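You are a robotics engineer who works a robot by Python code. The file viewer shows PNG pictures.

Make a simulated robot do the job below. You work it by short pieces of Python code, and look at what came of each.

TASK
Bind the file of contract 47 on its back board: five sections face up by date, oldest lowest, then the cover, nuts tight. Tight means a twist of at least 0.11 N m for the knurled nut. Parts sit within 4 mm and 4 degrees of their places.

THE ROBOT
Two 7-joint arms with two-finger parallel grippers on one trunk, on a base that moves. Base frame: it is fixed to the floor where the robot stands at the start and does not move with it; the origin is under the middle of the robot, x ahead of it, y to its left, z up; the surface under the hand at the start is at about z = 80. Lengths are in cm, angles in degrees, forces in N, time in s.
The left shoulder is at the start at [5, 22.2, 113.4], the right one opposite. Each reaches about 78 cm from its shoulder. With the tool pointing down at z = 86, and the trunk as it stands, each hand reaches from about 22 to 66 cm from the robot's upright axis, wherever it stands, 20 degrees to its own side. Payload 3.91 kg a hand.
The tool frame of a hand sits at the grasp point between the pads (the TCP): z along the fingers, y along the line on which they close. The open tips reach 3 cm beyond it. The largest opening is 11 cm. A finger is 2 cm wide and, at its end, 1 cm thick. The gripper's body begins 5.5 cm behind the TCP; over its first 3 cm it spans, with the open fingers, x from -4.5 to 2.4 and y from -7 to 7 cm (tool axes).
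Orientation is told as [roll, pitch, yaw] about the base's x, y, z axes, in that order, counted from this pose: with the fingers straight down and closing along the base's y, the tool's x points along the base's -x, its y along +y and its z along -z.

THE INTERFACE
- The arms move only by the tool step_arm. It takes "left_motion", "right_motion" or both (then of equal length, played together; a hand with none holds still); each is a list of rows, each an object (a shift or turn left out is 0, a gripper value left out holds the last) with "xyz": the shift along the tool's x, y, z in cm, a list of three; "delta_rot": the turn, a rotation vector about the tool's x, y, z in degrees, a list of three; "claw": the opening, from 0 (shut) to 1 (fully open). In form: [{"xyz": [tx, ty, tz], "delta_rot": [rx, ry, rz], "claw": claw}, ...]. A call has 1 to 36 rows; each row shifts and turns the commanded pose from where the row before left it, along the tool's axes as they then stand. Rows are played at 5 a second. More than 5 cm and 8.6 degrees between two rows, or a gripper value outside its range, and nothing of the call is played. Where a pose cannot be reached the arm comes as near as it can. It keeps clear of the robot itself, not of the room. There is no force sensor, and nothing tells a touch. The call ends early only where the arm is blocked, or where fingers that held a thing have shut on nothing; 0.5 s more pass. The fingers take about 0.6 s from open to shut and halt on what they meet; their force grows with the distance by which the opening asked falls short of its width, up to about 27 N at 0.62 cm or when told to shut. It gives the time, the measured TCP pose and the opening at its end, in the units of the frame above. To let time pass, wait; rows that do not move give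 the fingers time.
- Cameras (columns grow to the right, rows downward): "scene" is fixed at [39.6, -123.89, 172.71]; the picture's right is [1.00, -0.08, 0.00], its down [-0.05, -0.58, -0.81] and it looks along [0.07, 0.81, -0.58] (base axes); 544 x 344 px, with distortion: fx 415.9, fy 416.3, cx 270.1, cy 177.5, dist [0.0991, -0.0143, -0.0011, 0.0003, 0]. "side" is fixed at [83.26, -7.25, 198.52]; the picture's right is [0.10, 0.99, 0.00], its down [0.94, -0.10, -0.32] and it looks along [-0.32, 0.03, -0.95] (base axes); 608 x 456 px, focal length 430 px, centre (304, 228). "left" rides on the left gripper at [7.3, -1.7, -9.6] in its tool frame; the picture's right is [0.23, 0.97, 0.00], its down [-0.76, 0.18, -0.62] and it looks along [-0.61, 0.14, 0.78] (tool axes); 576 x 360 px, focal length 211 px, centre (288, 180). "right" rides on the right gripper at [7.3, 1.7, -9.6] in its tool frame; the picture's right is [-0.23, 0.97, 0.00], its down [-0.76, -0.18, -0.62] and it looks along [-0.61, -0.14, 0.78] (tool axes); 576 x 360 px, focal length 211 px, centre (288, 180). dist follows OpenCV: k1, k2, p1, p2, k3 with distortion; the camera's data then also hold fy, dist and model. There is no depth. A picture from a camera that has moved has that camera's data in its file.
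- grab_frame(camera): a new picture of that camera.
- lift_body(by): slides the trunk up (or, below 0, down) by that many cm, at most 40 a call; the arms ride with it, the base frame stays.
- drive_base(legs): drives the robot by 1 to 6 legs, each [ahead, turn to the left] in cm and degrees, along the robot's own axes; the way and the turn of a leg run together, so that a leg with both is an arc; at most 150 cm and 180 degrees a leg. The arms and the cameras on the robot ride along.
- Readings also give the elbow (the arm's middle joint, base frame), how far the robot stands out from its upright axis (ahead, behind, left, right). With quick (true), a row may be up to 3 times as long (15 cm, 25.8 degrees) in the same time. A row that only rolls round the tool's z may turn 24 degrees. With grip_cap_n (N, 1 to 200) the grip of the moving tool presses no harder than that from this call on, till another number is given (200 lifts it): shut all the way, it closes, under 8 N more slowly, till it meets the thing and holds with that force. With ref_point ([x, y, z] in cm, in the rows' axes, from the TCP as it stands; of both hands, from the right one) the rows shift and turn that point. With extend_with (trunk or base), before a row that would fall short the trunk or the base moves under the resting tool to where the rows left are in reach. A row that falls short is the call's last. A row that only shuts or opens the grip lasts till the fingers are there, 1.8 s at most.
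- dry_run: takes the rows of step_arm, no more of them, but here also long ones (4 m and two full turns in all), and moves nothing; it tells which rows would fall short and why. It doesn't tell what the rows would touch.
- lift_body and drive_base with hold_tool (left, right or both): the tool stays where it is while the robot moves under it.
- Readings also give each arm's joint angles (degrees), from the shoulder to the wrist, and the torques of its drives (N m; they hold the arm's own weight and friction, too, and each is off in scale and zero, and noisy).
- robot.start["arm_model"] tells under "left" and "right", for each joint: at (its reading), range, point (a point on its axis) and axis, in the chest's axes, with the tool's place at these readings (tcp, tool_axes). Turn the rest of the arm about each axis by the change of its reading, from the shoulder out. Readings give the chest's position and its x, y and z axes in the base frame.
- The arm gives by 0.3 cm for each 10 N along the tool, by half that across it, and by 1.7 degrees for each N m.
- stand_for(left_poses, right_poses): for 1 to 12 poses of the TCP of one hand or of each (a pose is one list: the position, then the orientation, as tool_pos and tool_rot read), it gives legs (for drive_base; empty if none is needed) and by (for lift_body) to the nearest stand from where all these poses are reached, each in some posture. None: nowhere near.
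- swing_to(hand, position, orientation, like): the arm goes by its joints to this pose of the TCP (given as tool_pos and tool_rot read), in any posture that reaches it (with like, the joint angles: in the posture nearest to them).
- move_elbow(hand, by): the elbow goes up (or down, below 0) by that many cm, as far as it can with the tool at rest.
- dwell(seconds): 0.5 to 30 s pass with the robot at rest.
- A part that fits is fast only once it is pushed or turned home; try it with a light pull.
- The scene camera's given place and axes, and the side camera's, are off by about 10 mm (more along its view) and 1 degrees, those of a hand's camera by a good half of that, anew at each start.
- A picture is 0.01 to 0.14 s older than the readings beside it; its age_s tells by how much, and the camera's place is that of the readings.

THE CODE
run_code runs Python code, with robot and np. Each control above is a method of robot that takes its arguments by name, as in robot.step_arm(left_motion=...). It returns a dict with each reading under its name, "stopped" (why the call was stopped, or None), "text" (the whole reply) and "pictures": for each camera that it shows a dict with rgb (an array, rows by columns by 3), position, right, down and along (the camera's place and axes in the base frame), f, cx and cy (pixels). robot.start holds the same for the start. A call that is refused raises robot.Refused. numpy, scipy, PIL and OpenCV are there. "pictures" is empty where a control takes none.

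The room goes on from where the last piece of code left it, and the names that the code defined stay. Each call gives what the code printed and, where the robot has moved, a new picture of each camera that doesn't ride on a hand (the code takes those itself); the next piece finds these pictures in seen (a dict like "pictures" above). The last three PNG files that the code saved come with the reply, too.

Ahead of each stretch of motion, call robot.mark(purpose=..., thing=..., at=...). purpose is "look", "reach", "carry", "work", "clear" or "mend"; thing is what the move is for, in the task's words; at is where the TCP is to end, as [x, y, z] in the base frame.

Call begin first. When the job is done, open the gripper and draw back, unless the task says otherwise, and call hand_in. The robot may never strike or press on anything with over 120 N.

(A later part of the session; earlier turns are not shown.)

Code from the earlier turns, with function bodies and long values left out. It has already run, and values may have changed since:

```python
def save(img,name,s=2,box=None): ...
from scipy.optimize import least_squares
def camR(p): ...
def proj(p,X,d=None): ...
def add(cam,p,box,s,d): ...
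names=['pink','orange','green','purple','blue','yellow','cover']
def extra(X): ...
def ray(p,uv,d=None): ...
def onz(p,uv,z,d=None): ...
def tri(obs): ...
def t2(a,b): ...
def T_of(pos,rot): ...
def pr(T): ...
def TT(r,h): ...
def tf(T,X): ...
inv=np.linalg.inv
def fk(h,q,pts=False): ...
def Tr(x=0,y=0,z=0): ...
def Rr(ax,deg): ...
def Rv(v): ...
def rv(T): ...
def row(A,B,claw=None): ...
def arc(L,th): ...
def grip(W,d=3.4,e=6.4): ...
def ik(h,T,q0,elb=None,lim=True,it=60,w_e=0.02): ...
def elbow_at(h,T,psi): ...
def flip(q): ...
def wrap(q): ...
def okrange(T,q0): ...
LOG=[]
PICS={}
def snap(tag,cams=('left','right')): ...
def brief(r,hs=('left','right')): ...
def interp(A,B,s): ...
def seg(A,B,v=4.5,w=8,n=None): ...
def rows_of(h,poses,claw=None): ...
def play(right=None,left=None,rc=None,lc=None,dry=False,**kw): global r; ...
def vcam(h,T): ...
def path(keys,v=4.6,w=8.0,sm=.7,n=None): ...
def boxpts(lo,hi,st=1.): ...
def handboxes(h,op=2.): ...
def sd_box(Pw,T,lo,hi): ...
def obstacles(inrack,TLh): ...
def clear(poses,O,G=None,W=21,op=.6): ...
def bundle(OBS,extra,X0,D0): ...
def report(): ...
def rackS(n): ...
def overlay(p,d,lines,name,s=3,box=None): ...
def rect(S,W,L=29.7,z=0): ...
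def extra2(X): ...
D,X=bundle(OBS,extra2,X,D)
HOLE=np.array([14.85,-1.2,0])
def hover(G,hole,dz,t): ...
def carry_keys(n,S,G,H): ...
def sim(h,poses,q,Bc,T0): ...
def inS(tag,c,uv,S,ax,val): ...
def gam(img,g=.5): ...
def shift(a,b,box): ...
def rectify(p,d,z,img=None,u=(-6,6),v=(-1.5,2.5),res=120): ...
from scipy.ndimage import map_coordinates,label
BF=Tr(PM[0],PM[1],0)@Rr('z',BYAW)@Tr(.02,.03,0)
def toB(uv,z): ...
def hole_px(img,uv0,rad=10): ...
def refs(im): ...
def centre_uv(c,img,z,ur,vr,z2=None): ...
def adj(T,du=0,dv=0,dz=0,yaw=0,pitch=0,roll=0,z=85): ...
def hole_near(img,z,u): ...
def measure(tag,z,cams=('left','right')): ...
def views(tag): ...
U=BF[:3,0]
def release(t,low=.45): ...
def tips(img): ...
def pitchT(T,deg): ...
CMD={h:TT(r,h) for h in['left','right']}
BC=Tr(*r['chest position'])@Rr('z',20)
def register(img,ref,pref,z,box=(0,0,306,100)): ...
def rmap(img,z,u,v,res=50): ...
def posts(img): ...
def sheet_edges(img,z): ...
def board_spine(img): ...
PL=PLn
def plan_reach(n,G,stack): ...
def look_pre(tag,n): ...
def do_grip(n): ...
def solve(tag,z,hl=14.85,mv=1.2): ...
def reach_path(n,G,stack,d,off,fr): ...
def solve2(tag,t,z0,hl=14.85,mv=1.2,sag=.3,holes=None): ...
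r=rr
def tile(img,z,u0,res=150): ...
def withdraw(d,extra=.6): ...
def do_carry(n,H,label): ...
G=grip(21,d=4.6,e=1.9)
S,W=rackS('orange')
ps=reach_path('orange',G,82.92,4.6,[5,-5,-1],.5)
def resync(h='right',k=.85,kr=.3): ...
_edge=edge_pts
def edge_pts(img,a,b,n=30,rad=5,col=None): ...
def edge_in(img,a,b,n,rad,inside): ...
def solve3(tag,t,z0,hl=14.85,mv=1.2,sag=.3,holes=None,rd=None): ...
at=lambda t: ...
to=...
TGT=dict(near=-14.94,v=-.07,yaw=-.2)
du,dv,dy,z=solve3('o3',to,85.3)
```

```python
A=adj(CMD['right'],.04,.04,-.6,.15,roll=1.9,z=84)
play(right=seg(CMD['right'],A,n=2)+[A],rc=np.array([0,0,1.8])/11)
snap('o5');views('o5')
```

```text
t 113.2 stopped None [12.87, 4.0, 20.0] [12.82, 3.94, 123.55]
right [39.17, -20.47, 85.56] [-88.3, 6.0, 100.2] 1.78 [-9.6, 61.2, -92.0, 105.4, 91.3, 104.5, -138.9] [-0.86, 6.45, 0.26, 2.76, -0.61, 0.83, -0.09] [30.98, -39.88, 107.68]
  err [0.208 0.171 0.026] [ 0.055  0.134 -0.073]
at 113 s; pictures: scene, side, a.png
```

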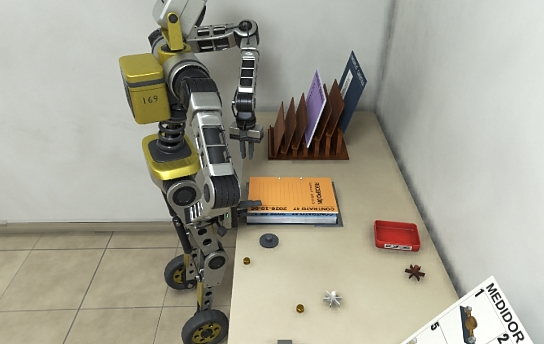

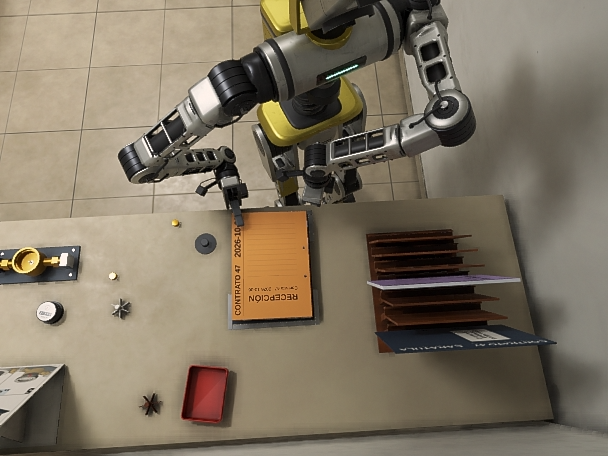

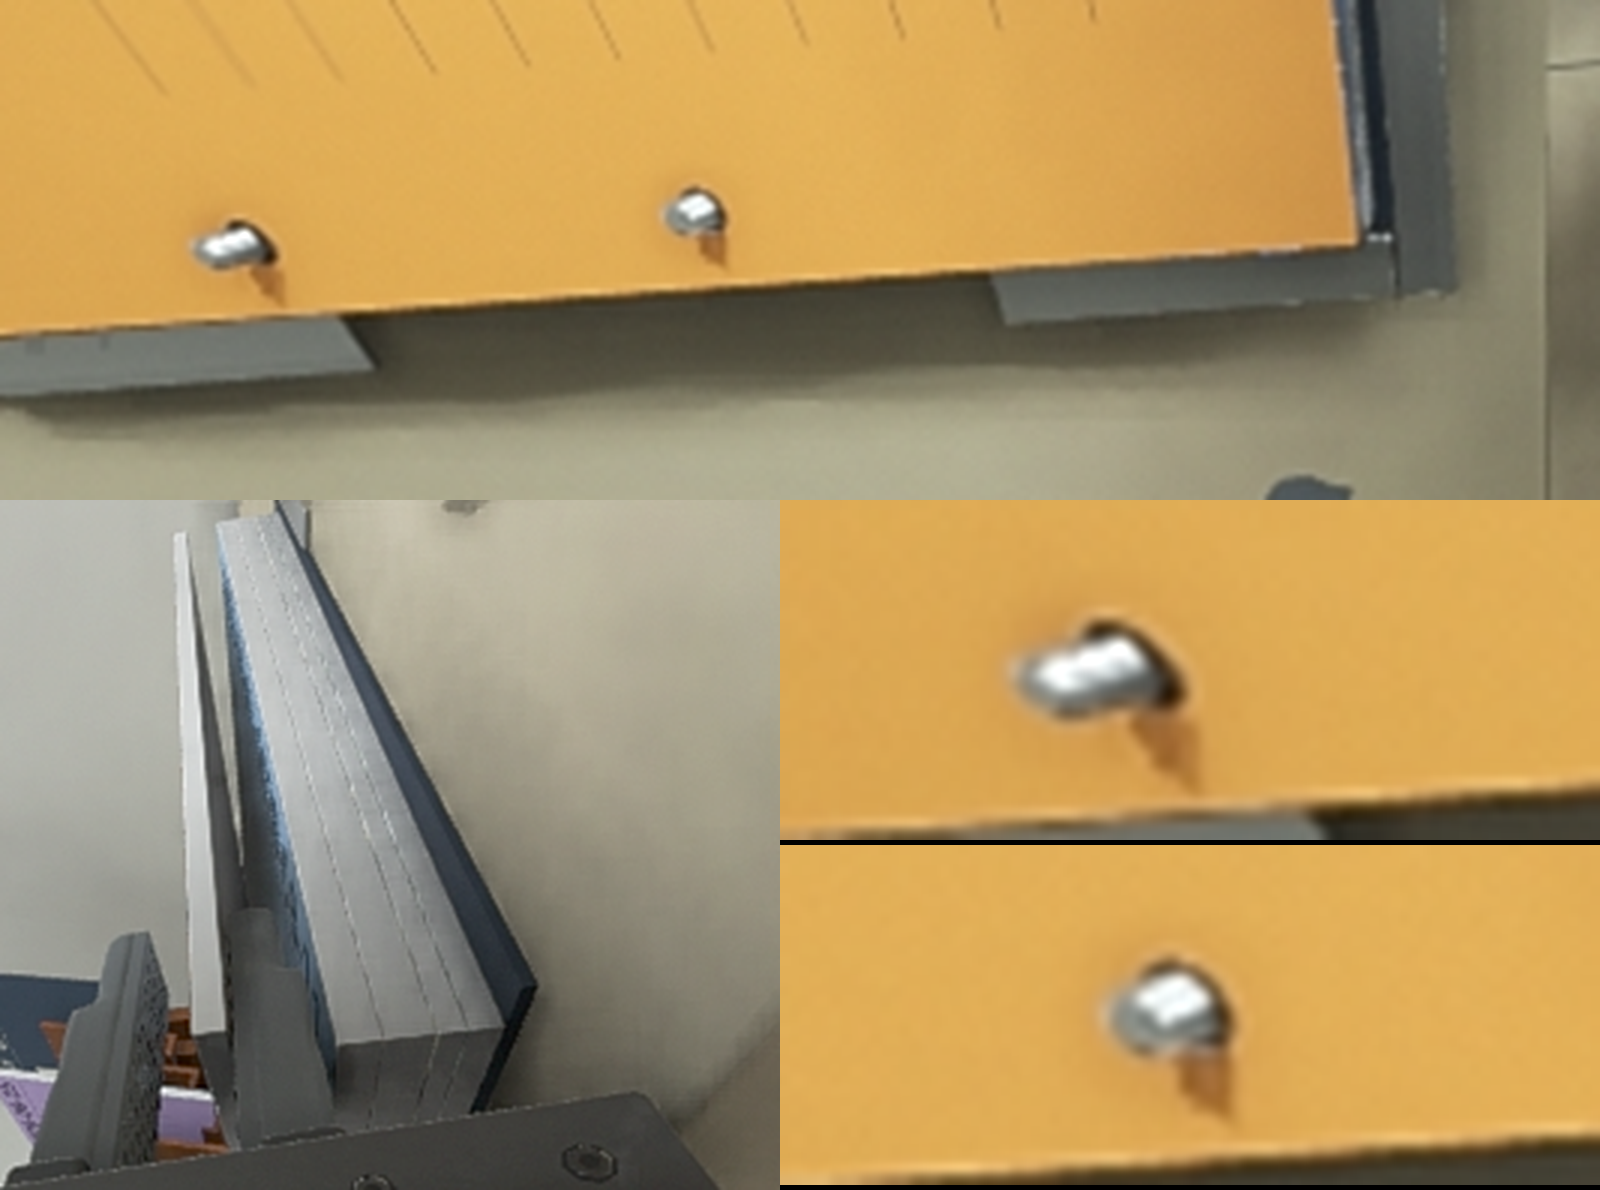

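```python
V=BF[:3,1]
def withdraw_diag(thing):
    A=CMD['right'];dr=-(U*np.cos(np.radians(42))+V*np.sin(np.radians(42)))
    ps=[Tr(*(dr*x-[0,0,l]))@A for x,l in[(.6,0),(1.8,0),(3.1,0),(4.3,.4),(5.6,.4),(7,.4)]]
    t=play(right=ps,dry=True);assert t.startswith('every'),t
    robot.mark(purpose='clear',thing=thing,at=ps[-1][:3,3].tolist());play(right=ps)
withdraw_diag('section on the posts')
snap('o6');views('o6');im=PICS['o6','left']['rgb'];print(tips(im)-tips(PL['rgb']),refs(im)-refs(PL['rgb']))
resync()
G=grip(22.2,d=4.3,e=1.9);S,W=rackS('cover')
O=obstacles(['cover','purple'],CMD['left']);O['stack']=[(BF,[-15.3,-20.4,79],[15.3,1.8,83.52])]
O['div']=[(rackS(n)[0],[2.5,-13.7,-.95],[27.3,2,-.3]) for n in names[:6]]
ps=reach_path('cover',G,83.52,4.3,[0,-1,0],.55)
qs,e,el=sim('right',ps+[S@G],r['right_joint angles'],BC,CMD['right']);print(qs[::3].round(),qs[-3:].round(),e.max(),clear(ps,O,op=2.3))
HC=np.array([15.25,-1.8,0])
H=adj(hover(G,HC,1.2,.35),.1,-.25,0,-1.2,.3,4.6)
def cover_keys(H):
    K1=S@Tr(-.3,-2.4,.5)@G;K1b=S@Tr(-9,-2.8,1.2)@G;K2=S@Tr(-30,-3,1.5)@G;K2b=S@Tr(-34,-3,6)@G;H2=Tr(0,0,1.6)@H
    return [S@G,K1,K1b,K2,K2b,Tr(1.5,-3.5,1.5)@interp(K2b,H2,.3),Tr(1,-2.5,2)@interp(K2b,H2,.7),H2,H]
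ks=cover_keys(H);p2=path(ks[1:],v=4.2,sm=.5);O2=dict(O);O2.pop('cover')
print(len(p2),clear([ks[0]]+p2,O2,G,W),H[:3,3])
q2,e,el=sim('right',p2,qs[-1],BC,ks[0]);print(q2[::2].round(),q2[-1].round(),e.max())
print(play(right=ps+ks+[Tr(0,0,-2)@H,Tr(-5.5,-4.5,-2)@H],dry=True))
```

```text
t 114.8 stopped None [12.87, 4.0, 20.0] [12.81, 3.94, 123.58]
right [33.63, -25.03, 85.44] [-88.4, 6.0, 100.2] 1.75 [-32.7, 59.8, -74.0, 98.8, 81.3, 104.8, -132.2] [-3.21, 5.27, -0.48, 2.23, -0.4, 0.7, -0.03] [25.45, -41.46, 109.4]
  err [ 0.131 -0.012  0.306] [ 0.073  0.036 -0.063]
[-0.021  0.051 -0.082  0.033] [ 0.016  0.043  0.002 -0.045 -0.031]
[[ -32.   63.  -73.  103.   82.  105. -133.]
 [ -26.   82.  -67.  118.   84.   96. -139.]
 [ -16.   93.  -58.  120.   79.   76. -142.]
 [  -5.   93.  -41.  111.   61.   49. -127.]
 [  34.   73.  -44.   91.   -8.   41.  -72.]
 [  71.   46.  -57.   51.  -38.   71.  -62.]
 [  75.   28.  -61.   39.  -43.   66.  -65.]] [[ 74.  39. -59.  45. -41.  72. -64.]
 [ 74.  37. -60.  44. -41.  70. -64.]
 [ 75.  28. -61.  39. -43.  66. -65.]] 0.000779781414457038 {'cover': (1.9, 17), 'purple': (12.8, 17), 'table': (3.6, 0), 'posts': (18.8, 6), 'left': (11.3, 5), 'stack': (1.6, 0), 'div': (11.3, 17)}
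24 {'purple': (4.9, 12), 'table': (2.2, 24), 'posts': (1.4, 24), 'left': (2.7, 22), 'stack': (1.8, 24), 'div': (1.1, 7)} [ 38.379 -21.072  87.41 ]
[[  76.   33.  -61.   44.  -42.   67.  -61.]
 [  73.   44.  -58.   50.  -40.   72.  -62.]
 [  72.   52.  -56.   48.  -37.   81.  -65.]
 [  73.   55.  -56.   38.  -36.   93.  -70.]
 [  65.   69.  -53.   51.  -29.   93.  -69.]
 [  42.   88.  -55.   73.   -0.   75.  -78.]
 [  34.  100.  -70.   88.   27.   68.  -94.]
 [  31.  105.  -85.  103.   48.   67. -111.]
 [  29.  104.  -98.  113.   64.   73. -125.]
 [  24.   96. -110.  118.   75.   85. -136.]
 [  17.   80. -116.  118.   85.  101. -142.]
 [   9.   65. -117.  112.   93.  114. -140.]] [   8.   62. -116.  109.   96.  115. -138.] 0.01218173353409105
every row is in reach
at 115 s; pictures: scene, side, a.png
```

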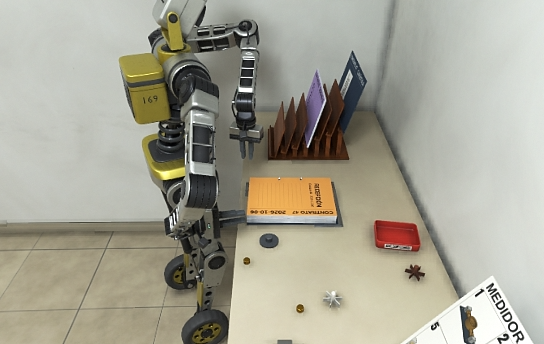

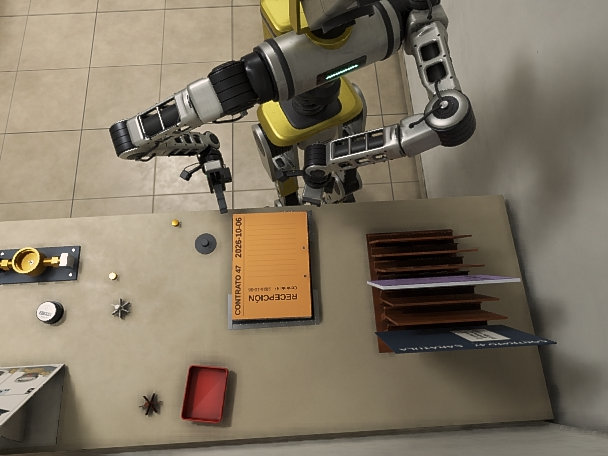

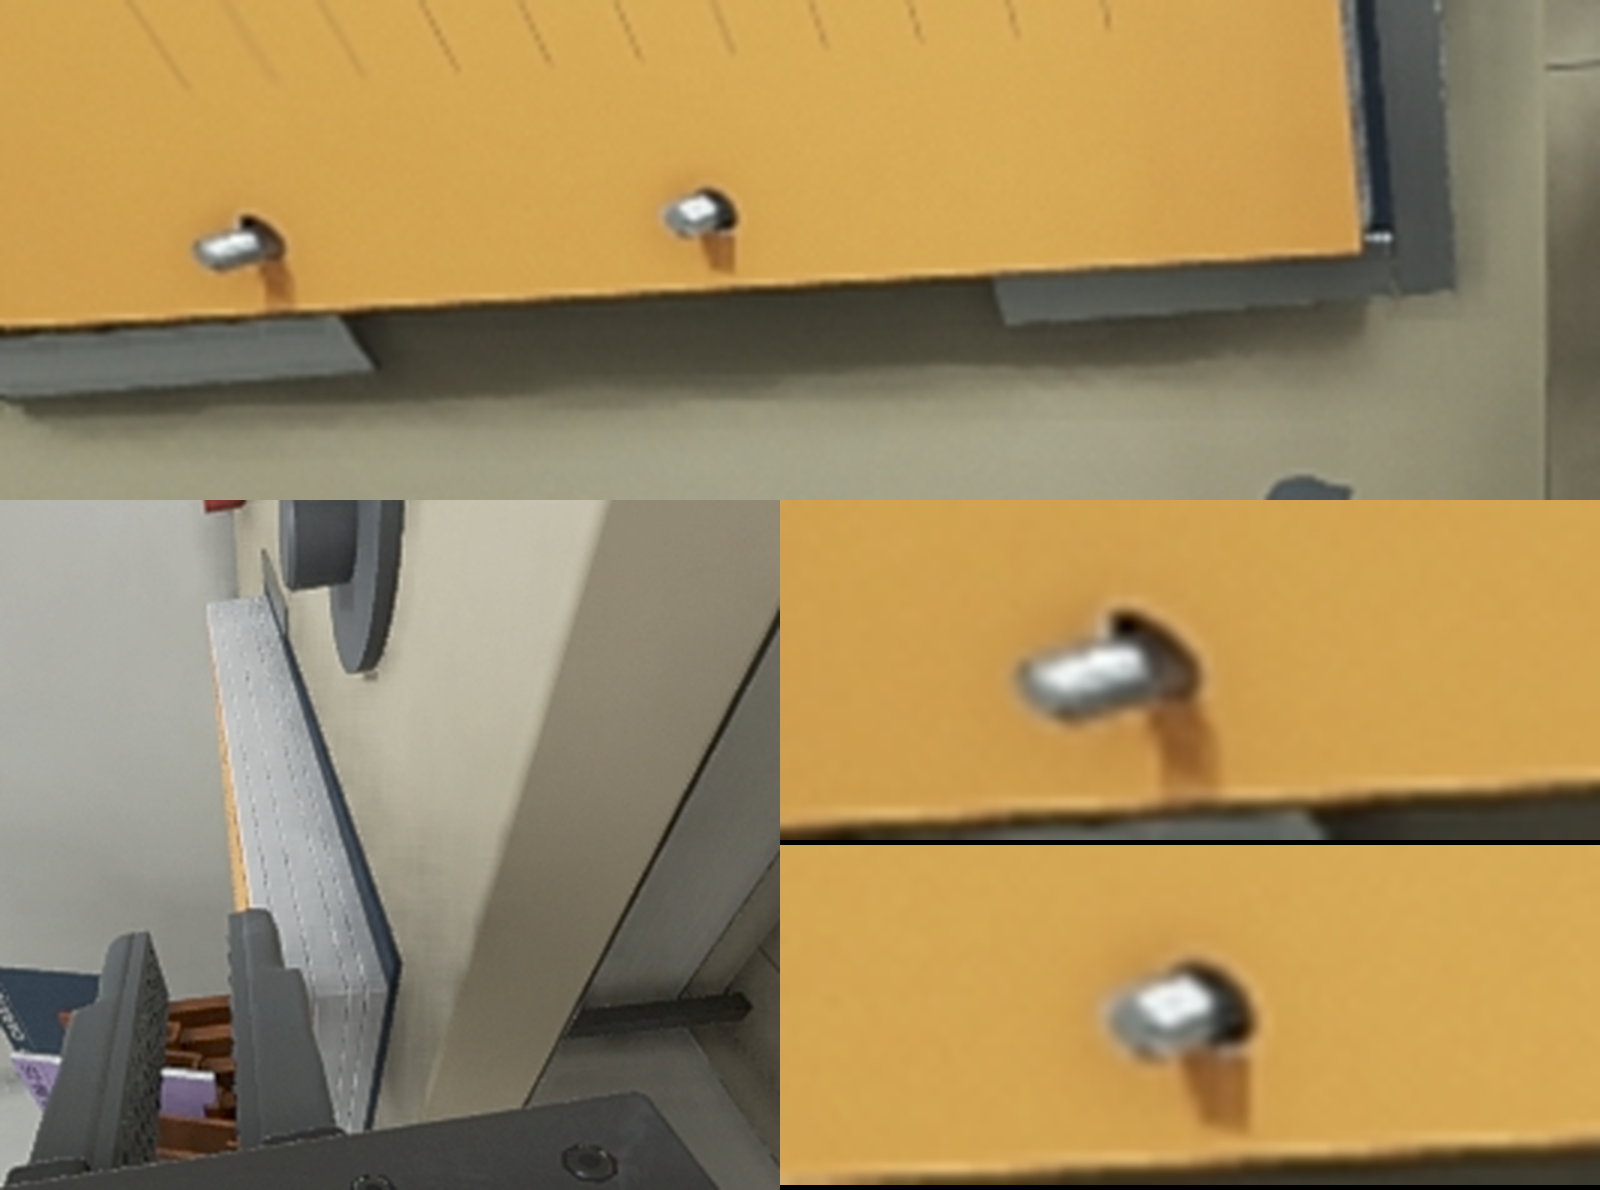

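```python
A=CMD['right'];pre=S@Tr(0,0,.05)@G@Tr(0,0,-6.5);far=pre@Tr(0,0,-4);best=None
for y2 in(1,3):
  for off in([2,0,-3],[3,2,-5],[5,1,-5]):
    for fr in(.4,.55):
        K1=pitchT(Tr(3,y2/3,3)@A,-5);K2=pitchT(Tr(9,y2,6.5)@A,-6);M=interp(K2,far,fr);M[:3,3]=interp(K2,far,.55)[:3,3]+off
        pp=path([A,K1,K2,M,far,pre]);qs,e,el=sim('right',pp,r['right_joint angles'],BC,A);print(y2,off,fr,len(pp),qs[:,1].max().round(),qs[-1].round())
        if best is None or qs[:,1].max()<best[0]:best=(qs[:,1].max(),pp)
ps=best[1];c=clear(ps,O,op=2.3);t=play(right=ps+ks+[Tr(0,0,-2)@H,Tr(-5.5,-4.5,-2)@H],dry=True);print(c,t)
if t.startswith('every') and min(c.values())[0]>.9:
    robot.mark(purpose='reach',thing='cover of contract 47',at=(S@G)[:3,3].tolist())
    play(right=ps,rc=[.2]*len(ps));look_pre('c0','cover')
```

```text
1 [2, 0, -3] 0.4 19 81.0 [ 83.  39. -82.  44. -21.  67. -70.]
1 [2, 0, -3] 0.55 18 83.0 [ 80.  39. -75.  44. -27.  68. -68.]
1 [3, 2, -5] 0.4 19 77.0 [ 85.  39. -88.  44. -16.  66. -72.]
1 [3, 2, -5] 0.55 18 79.0 [ 82.  39. -82.  44. -22.  67. -70.]
1 [5, 1, -5] 0.4 19 78.0 [ 85.  39. -87.  44. -17.  66. -72.]
1 [5, 1, -5] 0.55 18 80.0 [ 82.  39. -81.  44. -22.  67. -70.]
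3 [2, 0, -3] 0.4 19 79.0 [ 83.  39. -84.  44. -20.  67. -71.]
3 [2, 0, -3] 0.55 18 82.0 [ 81.  39. -77.  44. -26.  67. -69.]
3 [3, 2, -5] 0.4 19 75.0 [ 85.  39. -89.  44. -15.  66. -73.]
3 [3, 2, -5] 0.55 18 78.0 [ 83.  39. -84.  44. -20.  67. -71.]
3 [5, 1, -5] 0.4 19 76.0 [ 85.  39. -89.  44. -15.  66. -72.]
3 [5, 1, -5] 0.55 18 78.0 [ 83.  39. -83.  44. -20.  67. -71.]
{'cover': (1.9, 18), 'purple': (11.9, 13), 'table': (3.2, 1), 'posts': (11.7, 7), 'left': (8.4, 5), 'stack': (1.3, 0), 'div': (11.3, 18)} every row is in reach
t 119.1 stopped None [12.87, 4.0, 20.0] [12.86, 3.97, 123.81]
right [80.72, 5.23, 114.49] [-45.6, 69.0, -136.4] 2.2 [84.2, 38.5, -87.3, 42.1, -16.5, 67.3, -72.8] [13.05, 0.74, 4.9, 0.01, 0.9, -0.13, -0.06] [53.82, -22.9, 121.22]
  err [ 0.158 -0.132 -0.273] [-0.041 -0.163  0.24 ]
at 119 s; pictures: scene, side, a.png
```

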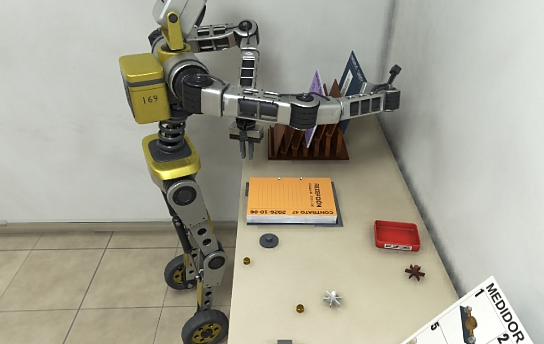

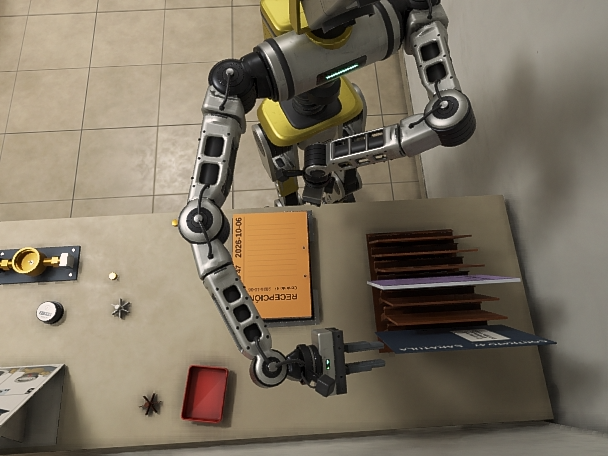

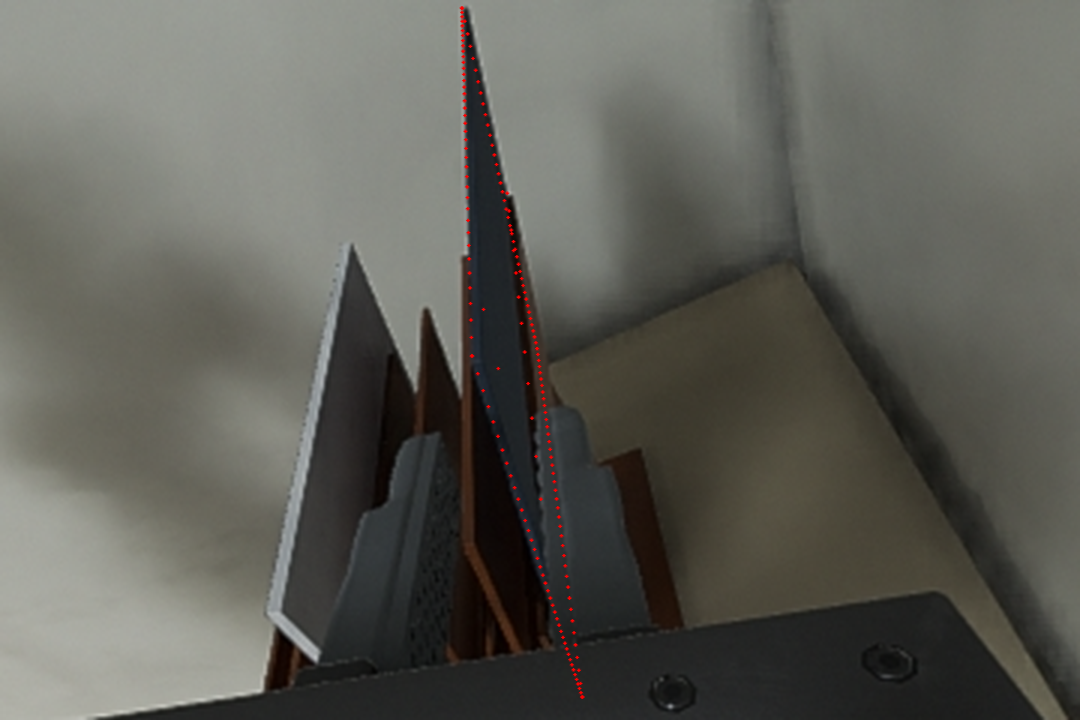

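```python
resync(k=.6);X['coverTR']=X['coverTR']+[.06,0,0];S,W=rackS('cover');do_grip('cover');snap('c1',['right'])
tc=r['right_opening']
H=adj(hover(G,HC,1.25,tc),.1,-.25,0,-1.2,0,4.6)
ks=cover_keys(H);p2=[interp(CMD['right'],ks[1],s) for s in(.25,.65,1)]+path(ks[1:],v=4.2,sm=.5)
q2,e,el=sim('right',p2,r['right_joint angles'],BC,CMD['right']);print(q2[::3].round(),q2[-1].round(),e.max(),el[-1])
t=play(right=p2+[Tr(0,0,-2)@H,Tr(-5.5,-4.5,-2)@H],dry=True);print(t)
if tc<.55 and t.startswith('every'):
    robot.mark(purpose='carry',thing='cover of contract 47',at=(H[:3,3]-[0,0,1.8]).tolist());play(right=p2)
    snap('c2');views('c2');save(gam(PICS['c2','left']['rgb'],.6),'b.png',5,(0,0,320,150))
```

```text
t 120.8 stopped None [12.87, 4.0, 20.0] [12.86, 3.98, 123.76]
right [80.5, 11.87, 113.08] [-45.9, 69.0, -136.8] 0.25 [83.9, 30.6, -89.7, 39.3, -14.5, 61.5, -73.4] [14.21, 0.62, 4.63, 0.23, 0.71, 0.08, -0.06] [54.6, -18.82, 120.84]
  err [ 0.032  0.213 -0.07 ] [ 0.038 -0.089  0.12 ]
[[  85.   31.  -90.   39.  -15.   62.  -73.]
 [  87.   35.  -90.   43.  -15.   63.  -71.]
 [  87.   51.  -90.   50.  -14.   72.  -73.]
 [  87.   58.  -89.   38.  -14.   90.  -77.]
 [  82.   81.  -90.   63.   -6.   82.  -77.]
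 [  72.   99. -100.   88.   18.   66.  -88.]
 [  70.  108. -121.  108.   44.   60. -110.]
 [  66.  100. -147.  118.   70.   79. -133.]
 [  28.   68. -136.  115.   93.  115. -142.]] [   8.   61. -116.  109.   96.  115. -138.] 0.5210634466778327 [ 35.069 -38.577 107.704]
every row is in reach
t 126.7 stopped None [12.87, 4.0, 20.0] [12.87, 3.98, 123.85]
right [38.44, -20.94, 87.14] [-88.2, 4.4, 100.8] 0.25 [6.1, 61.7, -113.6, 108.7, 95.3, 113.6, -138.0] [0.07, 6.94, -0.18, 3.93, -0.83, 0.95, -0.02] [34.59, -38.73, 107.94]
  err [ 0.074  0.131 -0.198] [-0.07   0.603  0.207]
at 127 s; pictures: scene, side, a.png, b.png
```

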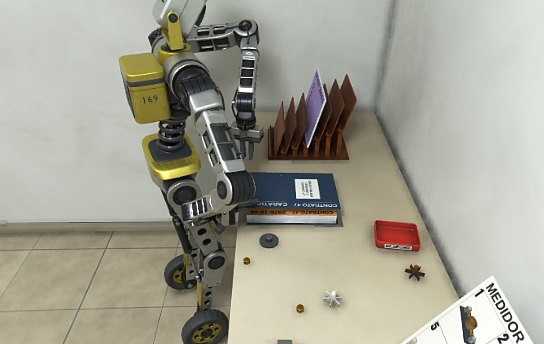

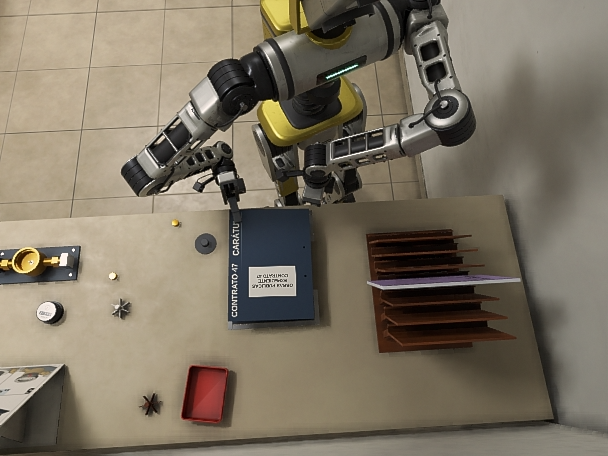

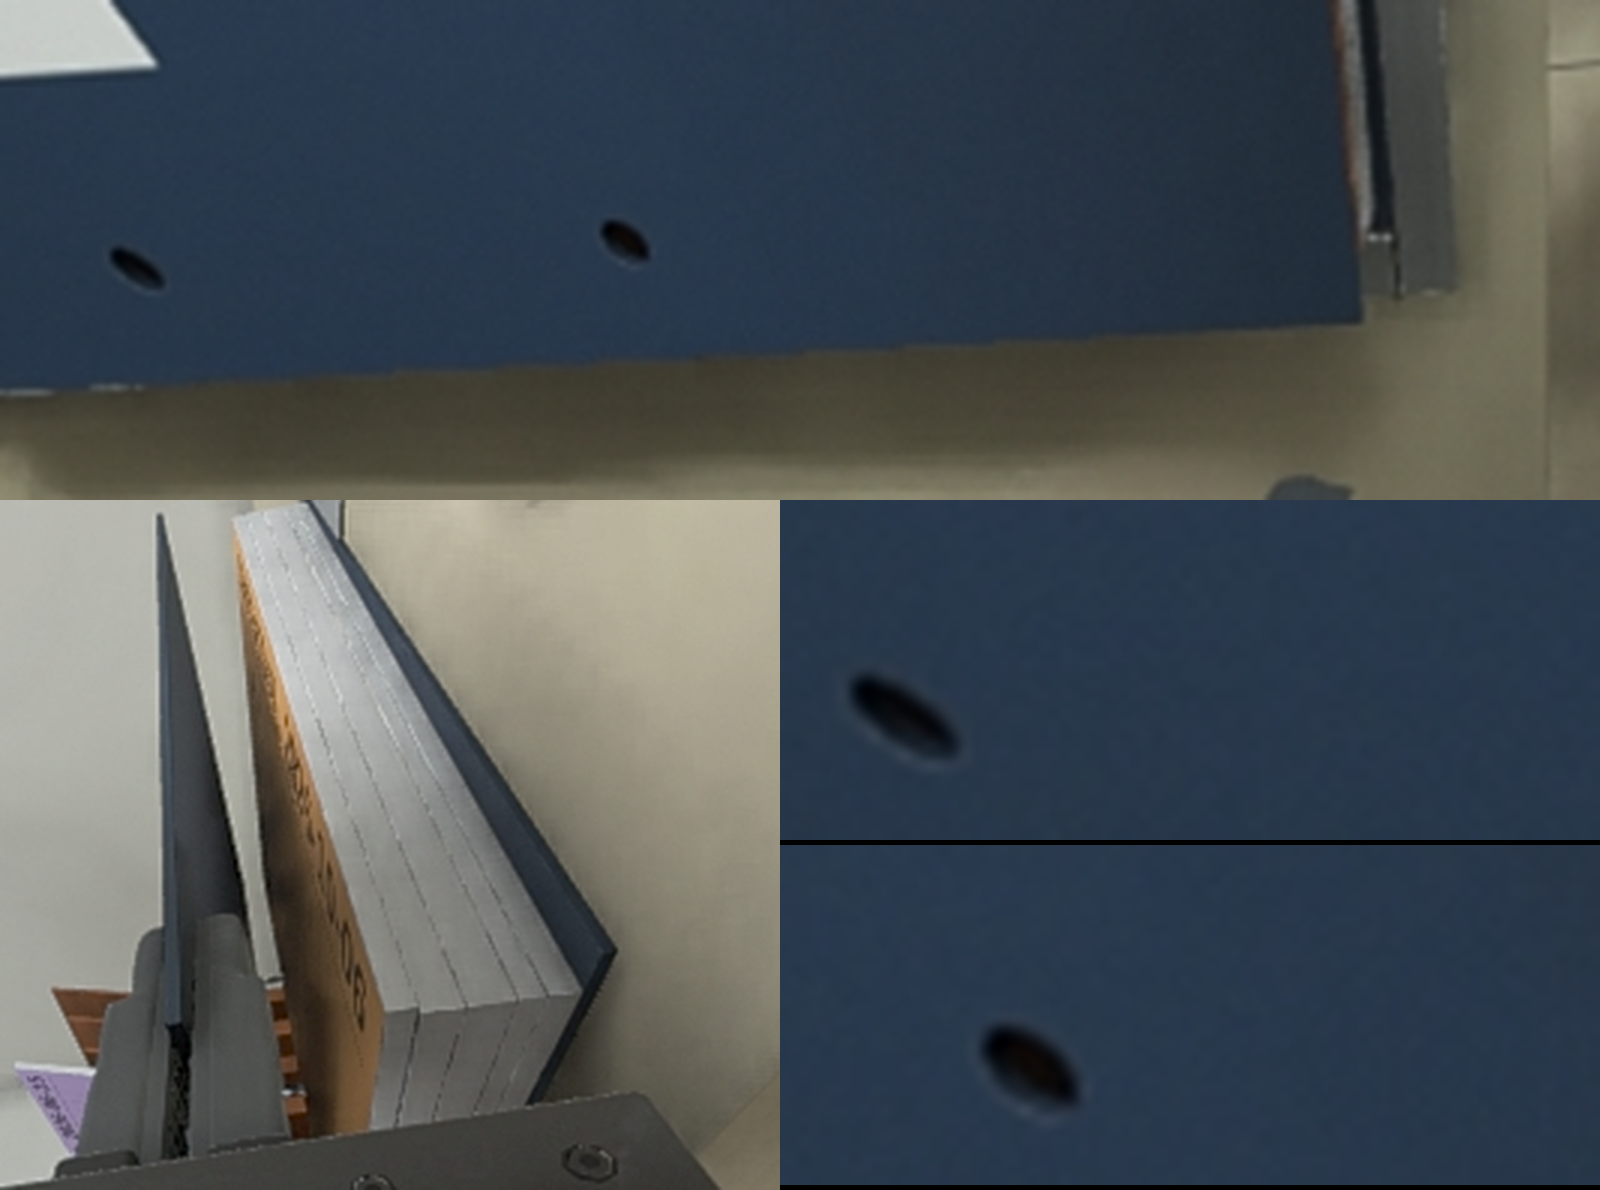

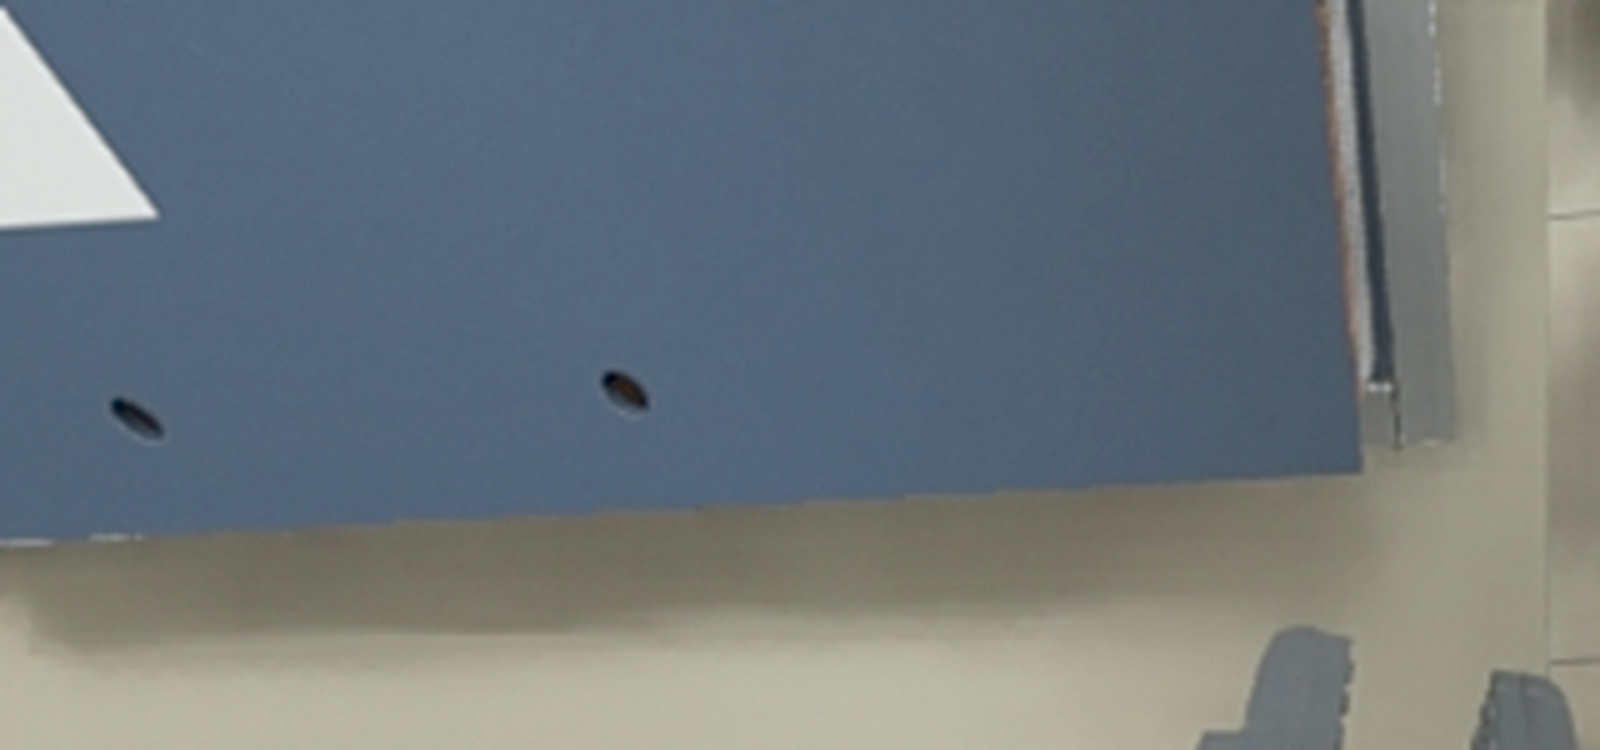

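```python
def solve4(tag,z0,hl=15.25,mv=1.8,holes=None):
    img=PICS[tag,'left']['rgb'];dr=refs(img)-refs(PL['rgb'])
    h=np.array(holes if holes is not None else [hole_near(img,z0-u*.01,u)[0] for u in(-4,4)])
    n=-(BF[:3,:3].T@TT(r,'right')[:3,1]);pit=np.degrees(np.arctan2(n[0],n[2]))+.3;rol=np.degrees(np.arcsin(n[1]))+.3
    def F(x): return BF@Tr(*x[:3])@Rr('z',x[3])@Rr('y',x[4])@Rr('x',-rol)
    q=lambda x,uv:proj(PL,tf(F(x),np.c_[np.array(uv),np.zeros(len(uv))]),D['left'])
    def ld(pts,ab):
        d=ab[1]-ab[0];d=d/np.linalg.norm(d);return (pts-ab[0])@[-d[1],d[0]]
    NE=[(-hl,1.0),(-hl,1.6)];SE=lambda x:[(-13,x[5]),(3,x[5])];ne=se=None
    def res(x):
        o=[(q(x,[(-4,0),(4,0)])-h).ravel()/.3,[(x[4]-pit)/.4,(x[2]-z0)/.5,(x[5]-mv)/.03]]
        if ne is not None:o+=[ld(ne,q(x,NE))/.7,ld(se,q(x,SE(x)))/.7]
        return np.concatenate(o)
    x=least_squares(res,[0,0,z0,0,pit,mv]).x
    for it in range(3):
        ne=_edge(img,*q(x,NE),10,4,(-1,-1,0));se=_edge(img,*q(x,SE(x)),30,3,(-1,-.3,1));s=least_squares(res,x,loss='soft_l1');x=s.x
    c=tf(inv(BF)@F(x),[0,0,-.15]);du=TGT['near']+14.87+dr[:2].mean()-c[0];dv=TGT['v']+dr[2]*.5-.015-c[1];dy=TGT['yaw']-x[3]
    print(tag,h.ravel(),ne[[0,-1]].ravel(),'fit',x,'pit,rol',round(pit,1),round(rol,1),'rms',np.std(s.fun).round(2),'holes',s.fun[:4],'corr',np.array([du,dv,dy]),dr);return du,dv,dy,x[2]
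du,dv,dy,z=solve4('c2',85.5)
print('kinematic top z',tf(TT(r,'right')@inv(G),HC+[0,0,.125]),'orange check',tf(TT(at(111.0),'right')@inv(grip(21,4.6,1.9)),HOLE+[0,0,.29]),85.495)
```

```text
c2 [125.187  78.097  27.384  83.442] [271.968  83.986 272.572  91.779] fit [ 0.127 -0.091 85.334 -0.91   0.99   1.841] pit,rol 1.0 5.0 rms 0.34 holes [-0.031  0.257 -0.029  0.431] corr [-0.208 -0.019  0.71 ] [-0.013 -0.014 -0.076 -0.066 -0.052]
kinematic top z [53.615 -3.58  85.6  ] orange check [53.841 -3.756 85.78 ] 85.495
at 127 s; pictures: none, as the robot has not moved
```

```python
play(right=seg(CMD['right'],adj(CMD['right'],du+.02,dv-.03,-.35,dy*.9,pitch=-.3,roll=.4),n=2))
snap('c3');du,dv,dy,z=solve4('c3',85.0)
if abs(du)<.16 and abs(dv)<.16 and abs(dy)<.6:
    A=adj(CMD['right'],du*.9,dv*.9,-.1,dy*.7)
    play(right=[A]+seg(A,adj(A,dz=83.9-(z-.1)),n=3));snap('c4');views('c4')
    print('body low',tf(TT(r,'right'),[[2.4,5.8,-5.5],[-2.4,5.8,-5.5]]),tf(TT(r,'right')@inv(G),HC+[0,0,.125])[2]-.28)
else: views('c3')
```

```text
t 127.4 stopped None [12.87, 4.0, 20.0] [12.88, 3.98, 123.76]
right [38.53, -21.14, 86.94] [-88.8, 5.0, 101.2] 0.25 [3.3, 62.1, -110.2, 107.6, 93.8, 112.4, -138.1] [-0.11, 6.33, -0.11, 3.01, -0.82, 1.1, 0.02] [34.14, -38.78, 107.97]
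  err [ 0.17   0.12  -0.102] [-0.134  0.18   0.014]
c3 [127.705  76.567  29.977  83.329] [273.33   80.51  273.95   88.289] fit [ 0.008 -0.111 85.199 -0.368  0.231  1.831] pit,rol 0.2 5.4 rms 0.3 holes [ 0.019  0.272 -0.021  0.298] corr [-0.073  0.029  0.168] [ 0.001  0.008 -0.023 -0.035 -0.031]
t 128.6 stopped None [12.87, 4.0, 20.0] [12.87, 3.99, 123.84]
right [38.48, -21.07, 85.62] [-89.2, 4.7, 101.4] 0.25 [-4.3, 60.9, -100.6, 103.6, 91.8, 108.7, -136.1] [-1.23, 6.03, 0.05, 2.72, -0.4, 0.91, -0.19] [32.56, -39.08, 107.63]
  err [ 0.147  0.191 -0.123] [ 0.238 -0.152  0.13 ]
body low [[ 33.575 -24.977  80.113]
 [ 32.63  -20.288  79.72 ]] 84.0412727672848
at 129 s; pictures: scene, side, a.png
```

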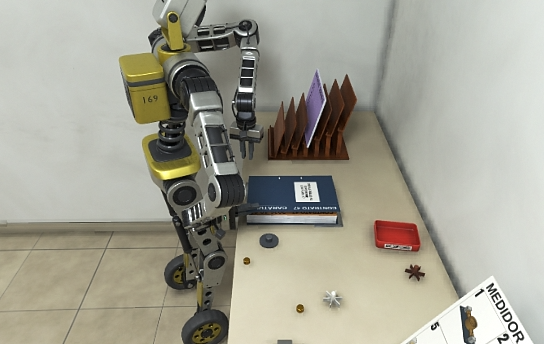

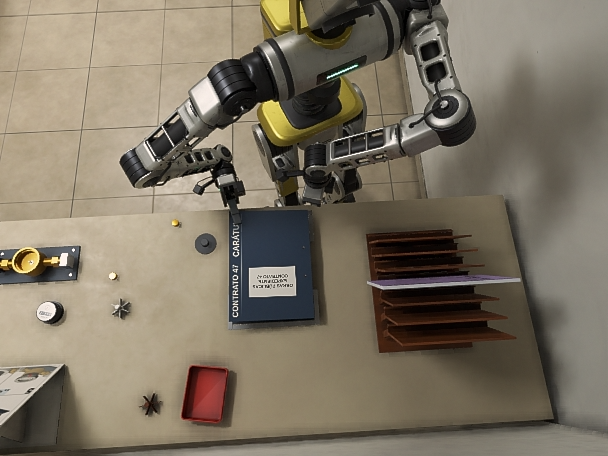

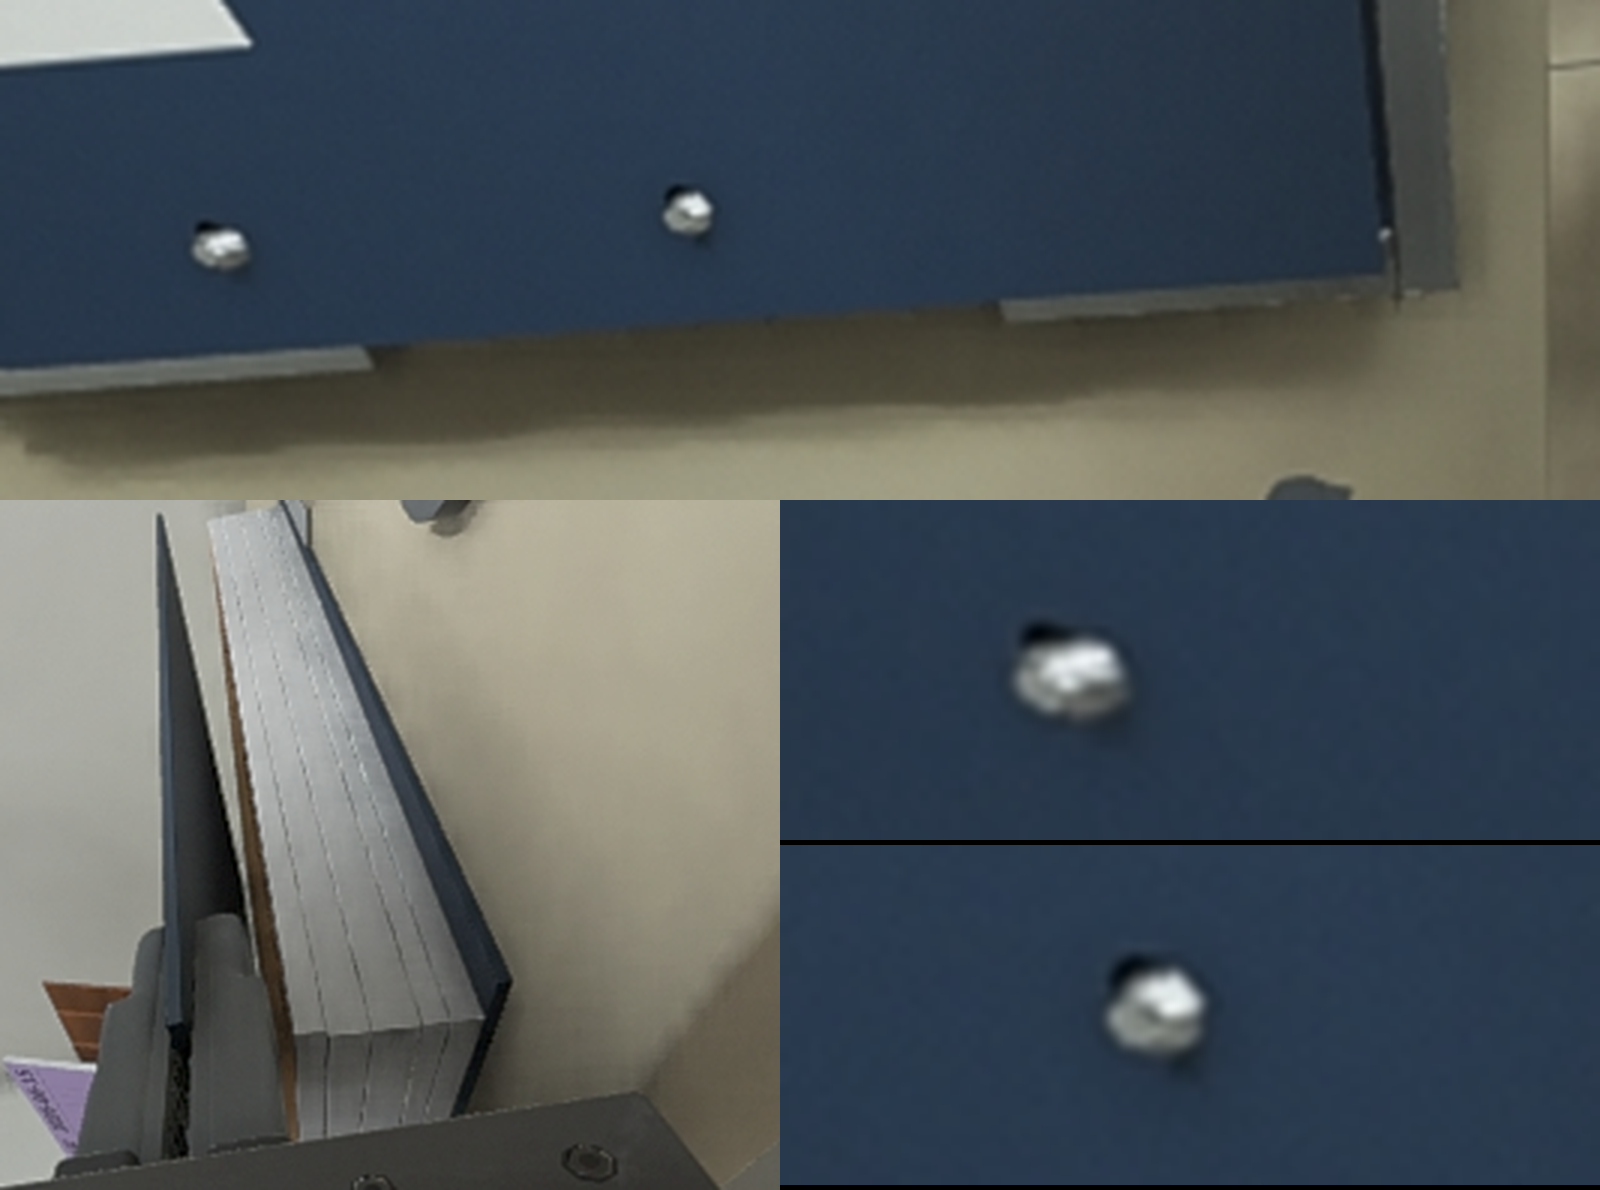

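```python
A=adj(CMD['right'],0,.04,-.12,roll=.7,z=84)
play(right=[A,A],rc=np.array([0,1.25])/11)
snap('c5');views('c5')
```

```text
t 129.3 stopped None [12.87, 4.0, 20.0] [12.84, 3.98, 123.84]
right [38.34, -21.06, 85.79] [-89.1, 5.8, 101.3] 1.13 [-4.2, 61.2, -100.6, 104.3, 91.8, 108.6, -137.6] [-1.98, 6.58, -0.66, 2.32, 0.07, -0.11, -0.08] [32.34, -39.42, 107.99]
  err [ 0.004  0.139 -0.06 ] [-0.162 -0.31   0.025]
at 129 s; pictures: scene, side, a.png
```

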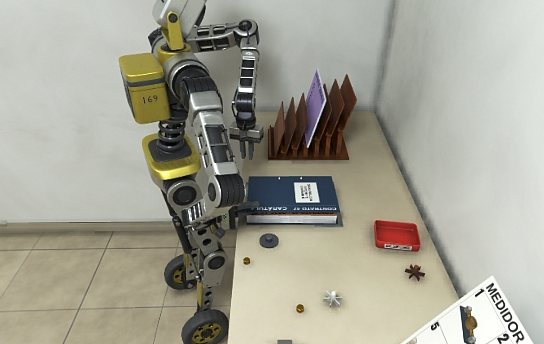

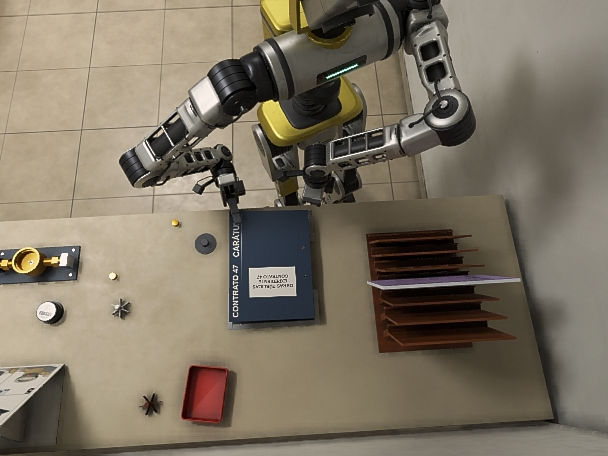

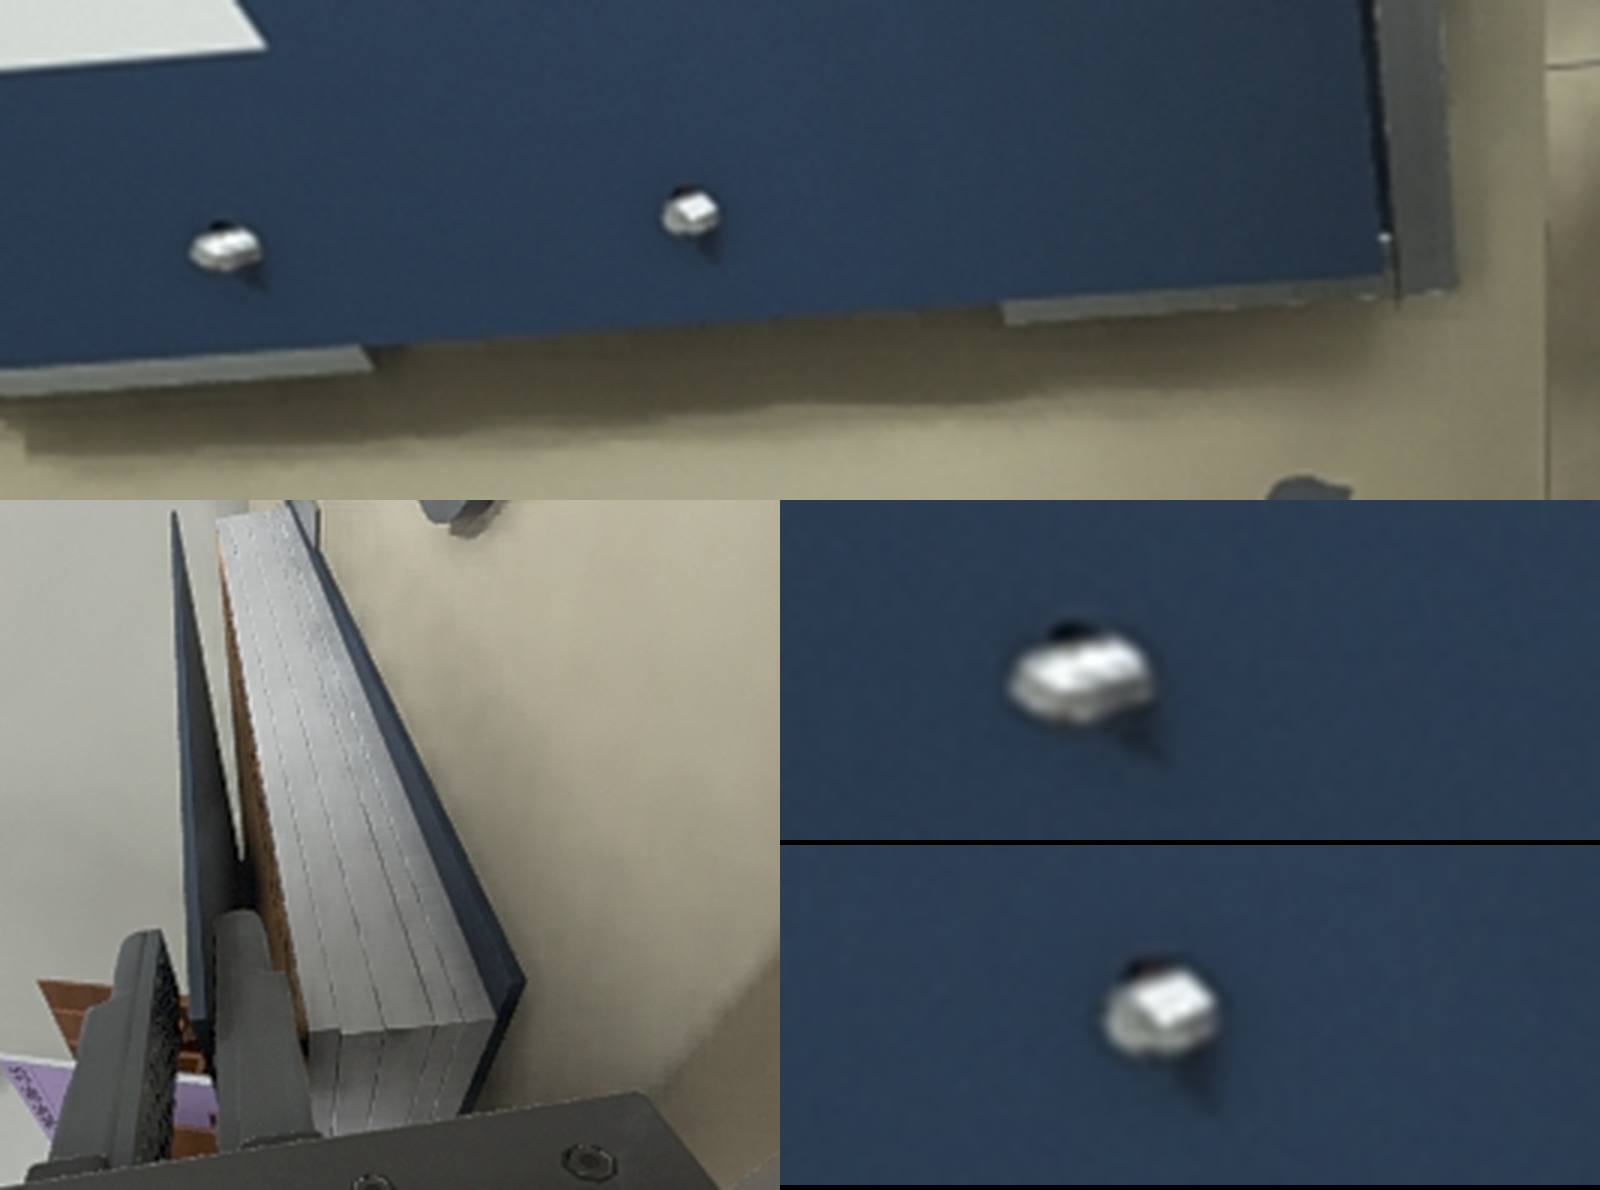

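```python
A=CMD['right'];dr=-(U*np.cos(np.radians(42))+V*np.sin(np.radians(42)))
ps=[Tr(*(dr*x-[0,0,l]))@A for x,l in[(.5,-.2),(1.6,-.2),(2.8,-.1),(4.0,.35),(5.4,.4),(6.8,.4)]]
print(play(right=ps,dry=True))
robot.mark(purpose='clear',thing='cover on the posts',at=ps[-1][:3,3].tolist());play(right=ps)
snap('c6',['left','right','side','scene']);views('c6')
save(PICS['c6','side']['rgb'],'b.png',7,(95,195,335,345))
```

```text
every row is in reach
t 131.0 stopped None [12.87, 4.0, 20.0] [12.91, 3.79, 123.55]
right [33.08, -25.33, 85.49] [-88.7, 5.7, 101.3] 1.27 [-27.3, 60.5, -82.4, 97.4, 82.5, 108.5, -131.4] [-3.34, 6.75, -1.33, 2.54, -0.43, 0.87, -0.09] [27.24, -40.93, 108.89]
  err [0.051 0.12  0.04 ] [-0.142  0.1   -0.015]
at 131 s; pictures: scene, side, a.png, b.png
```

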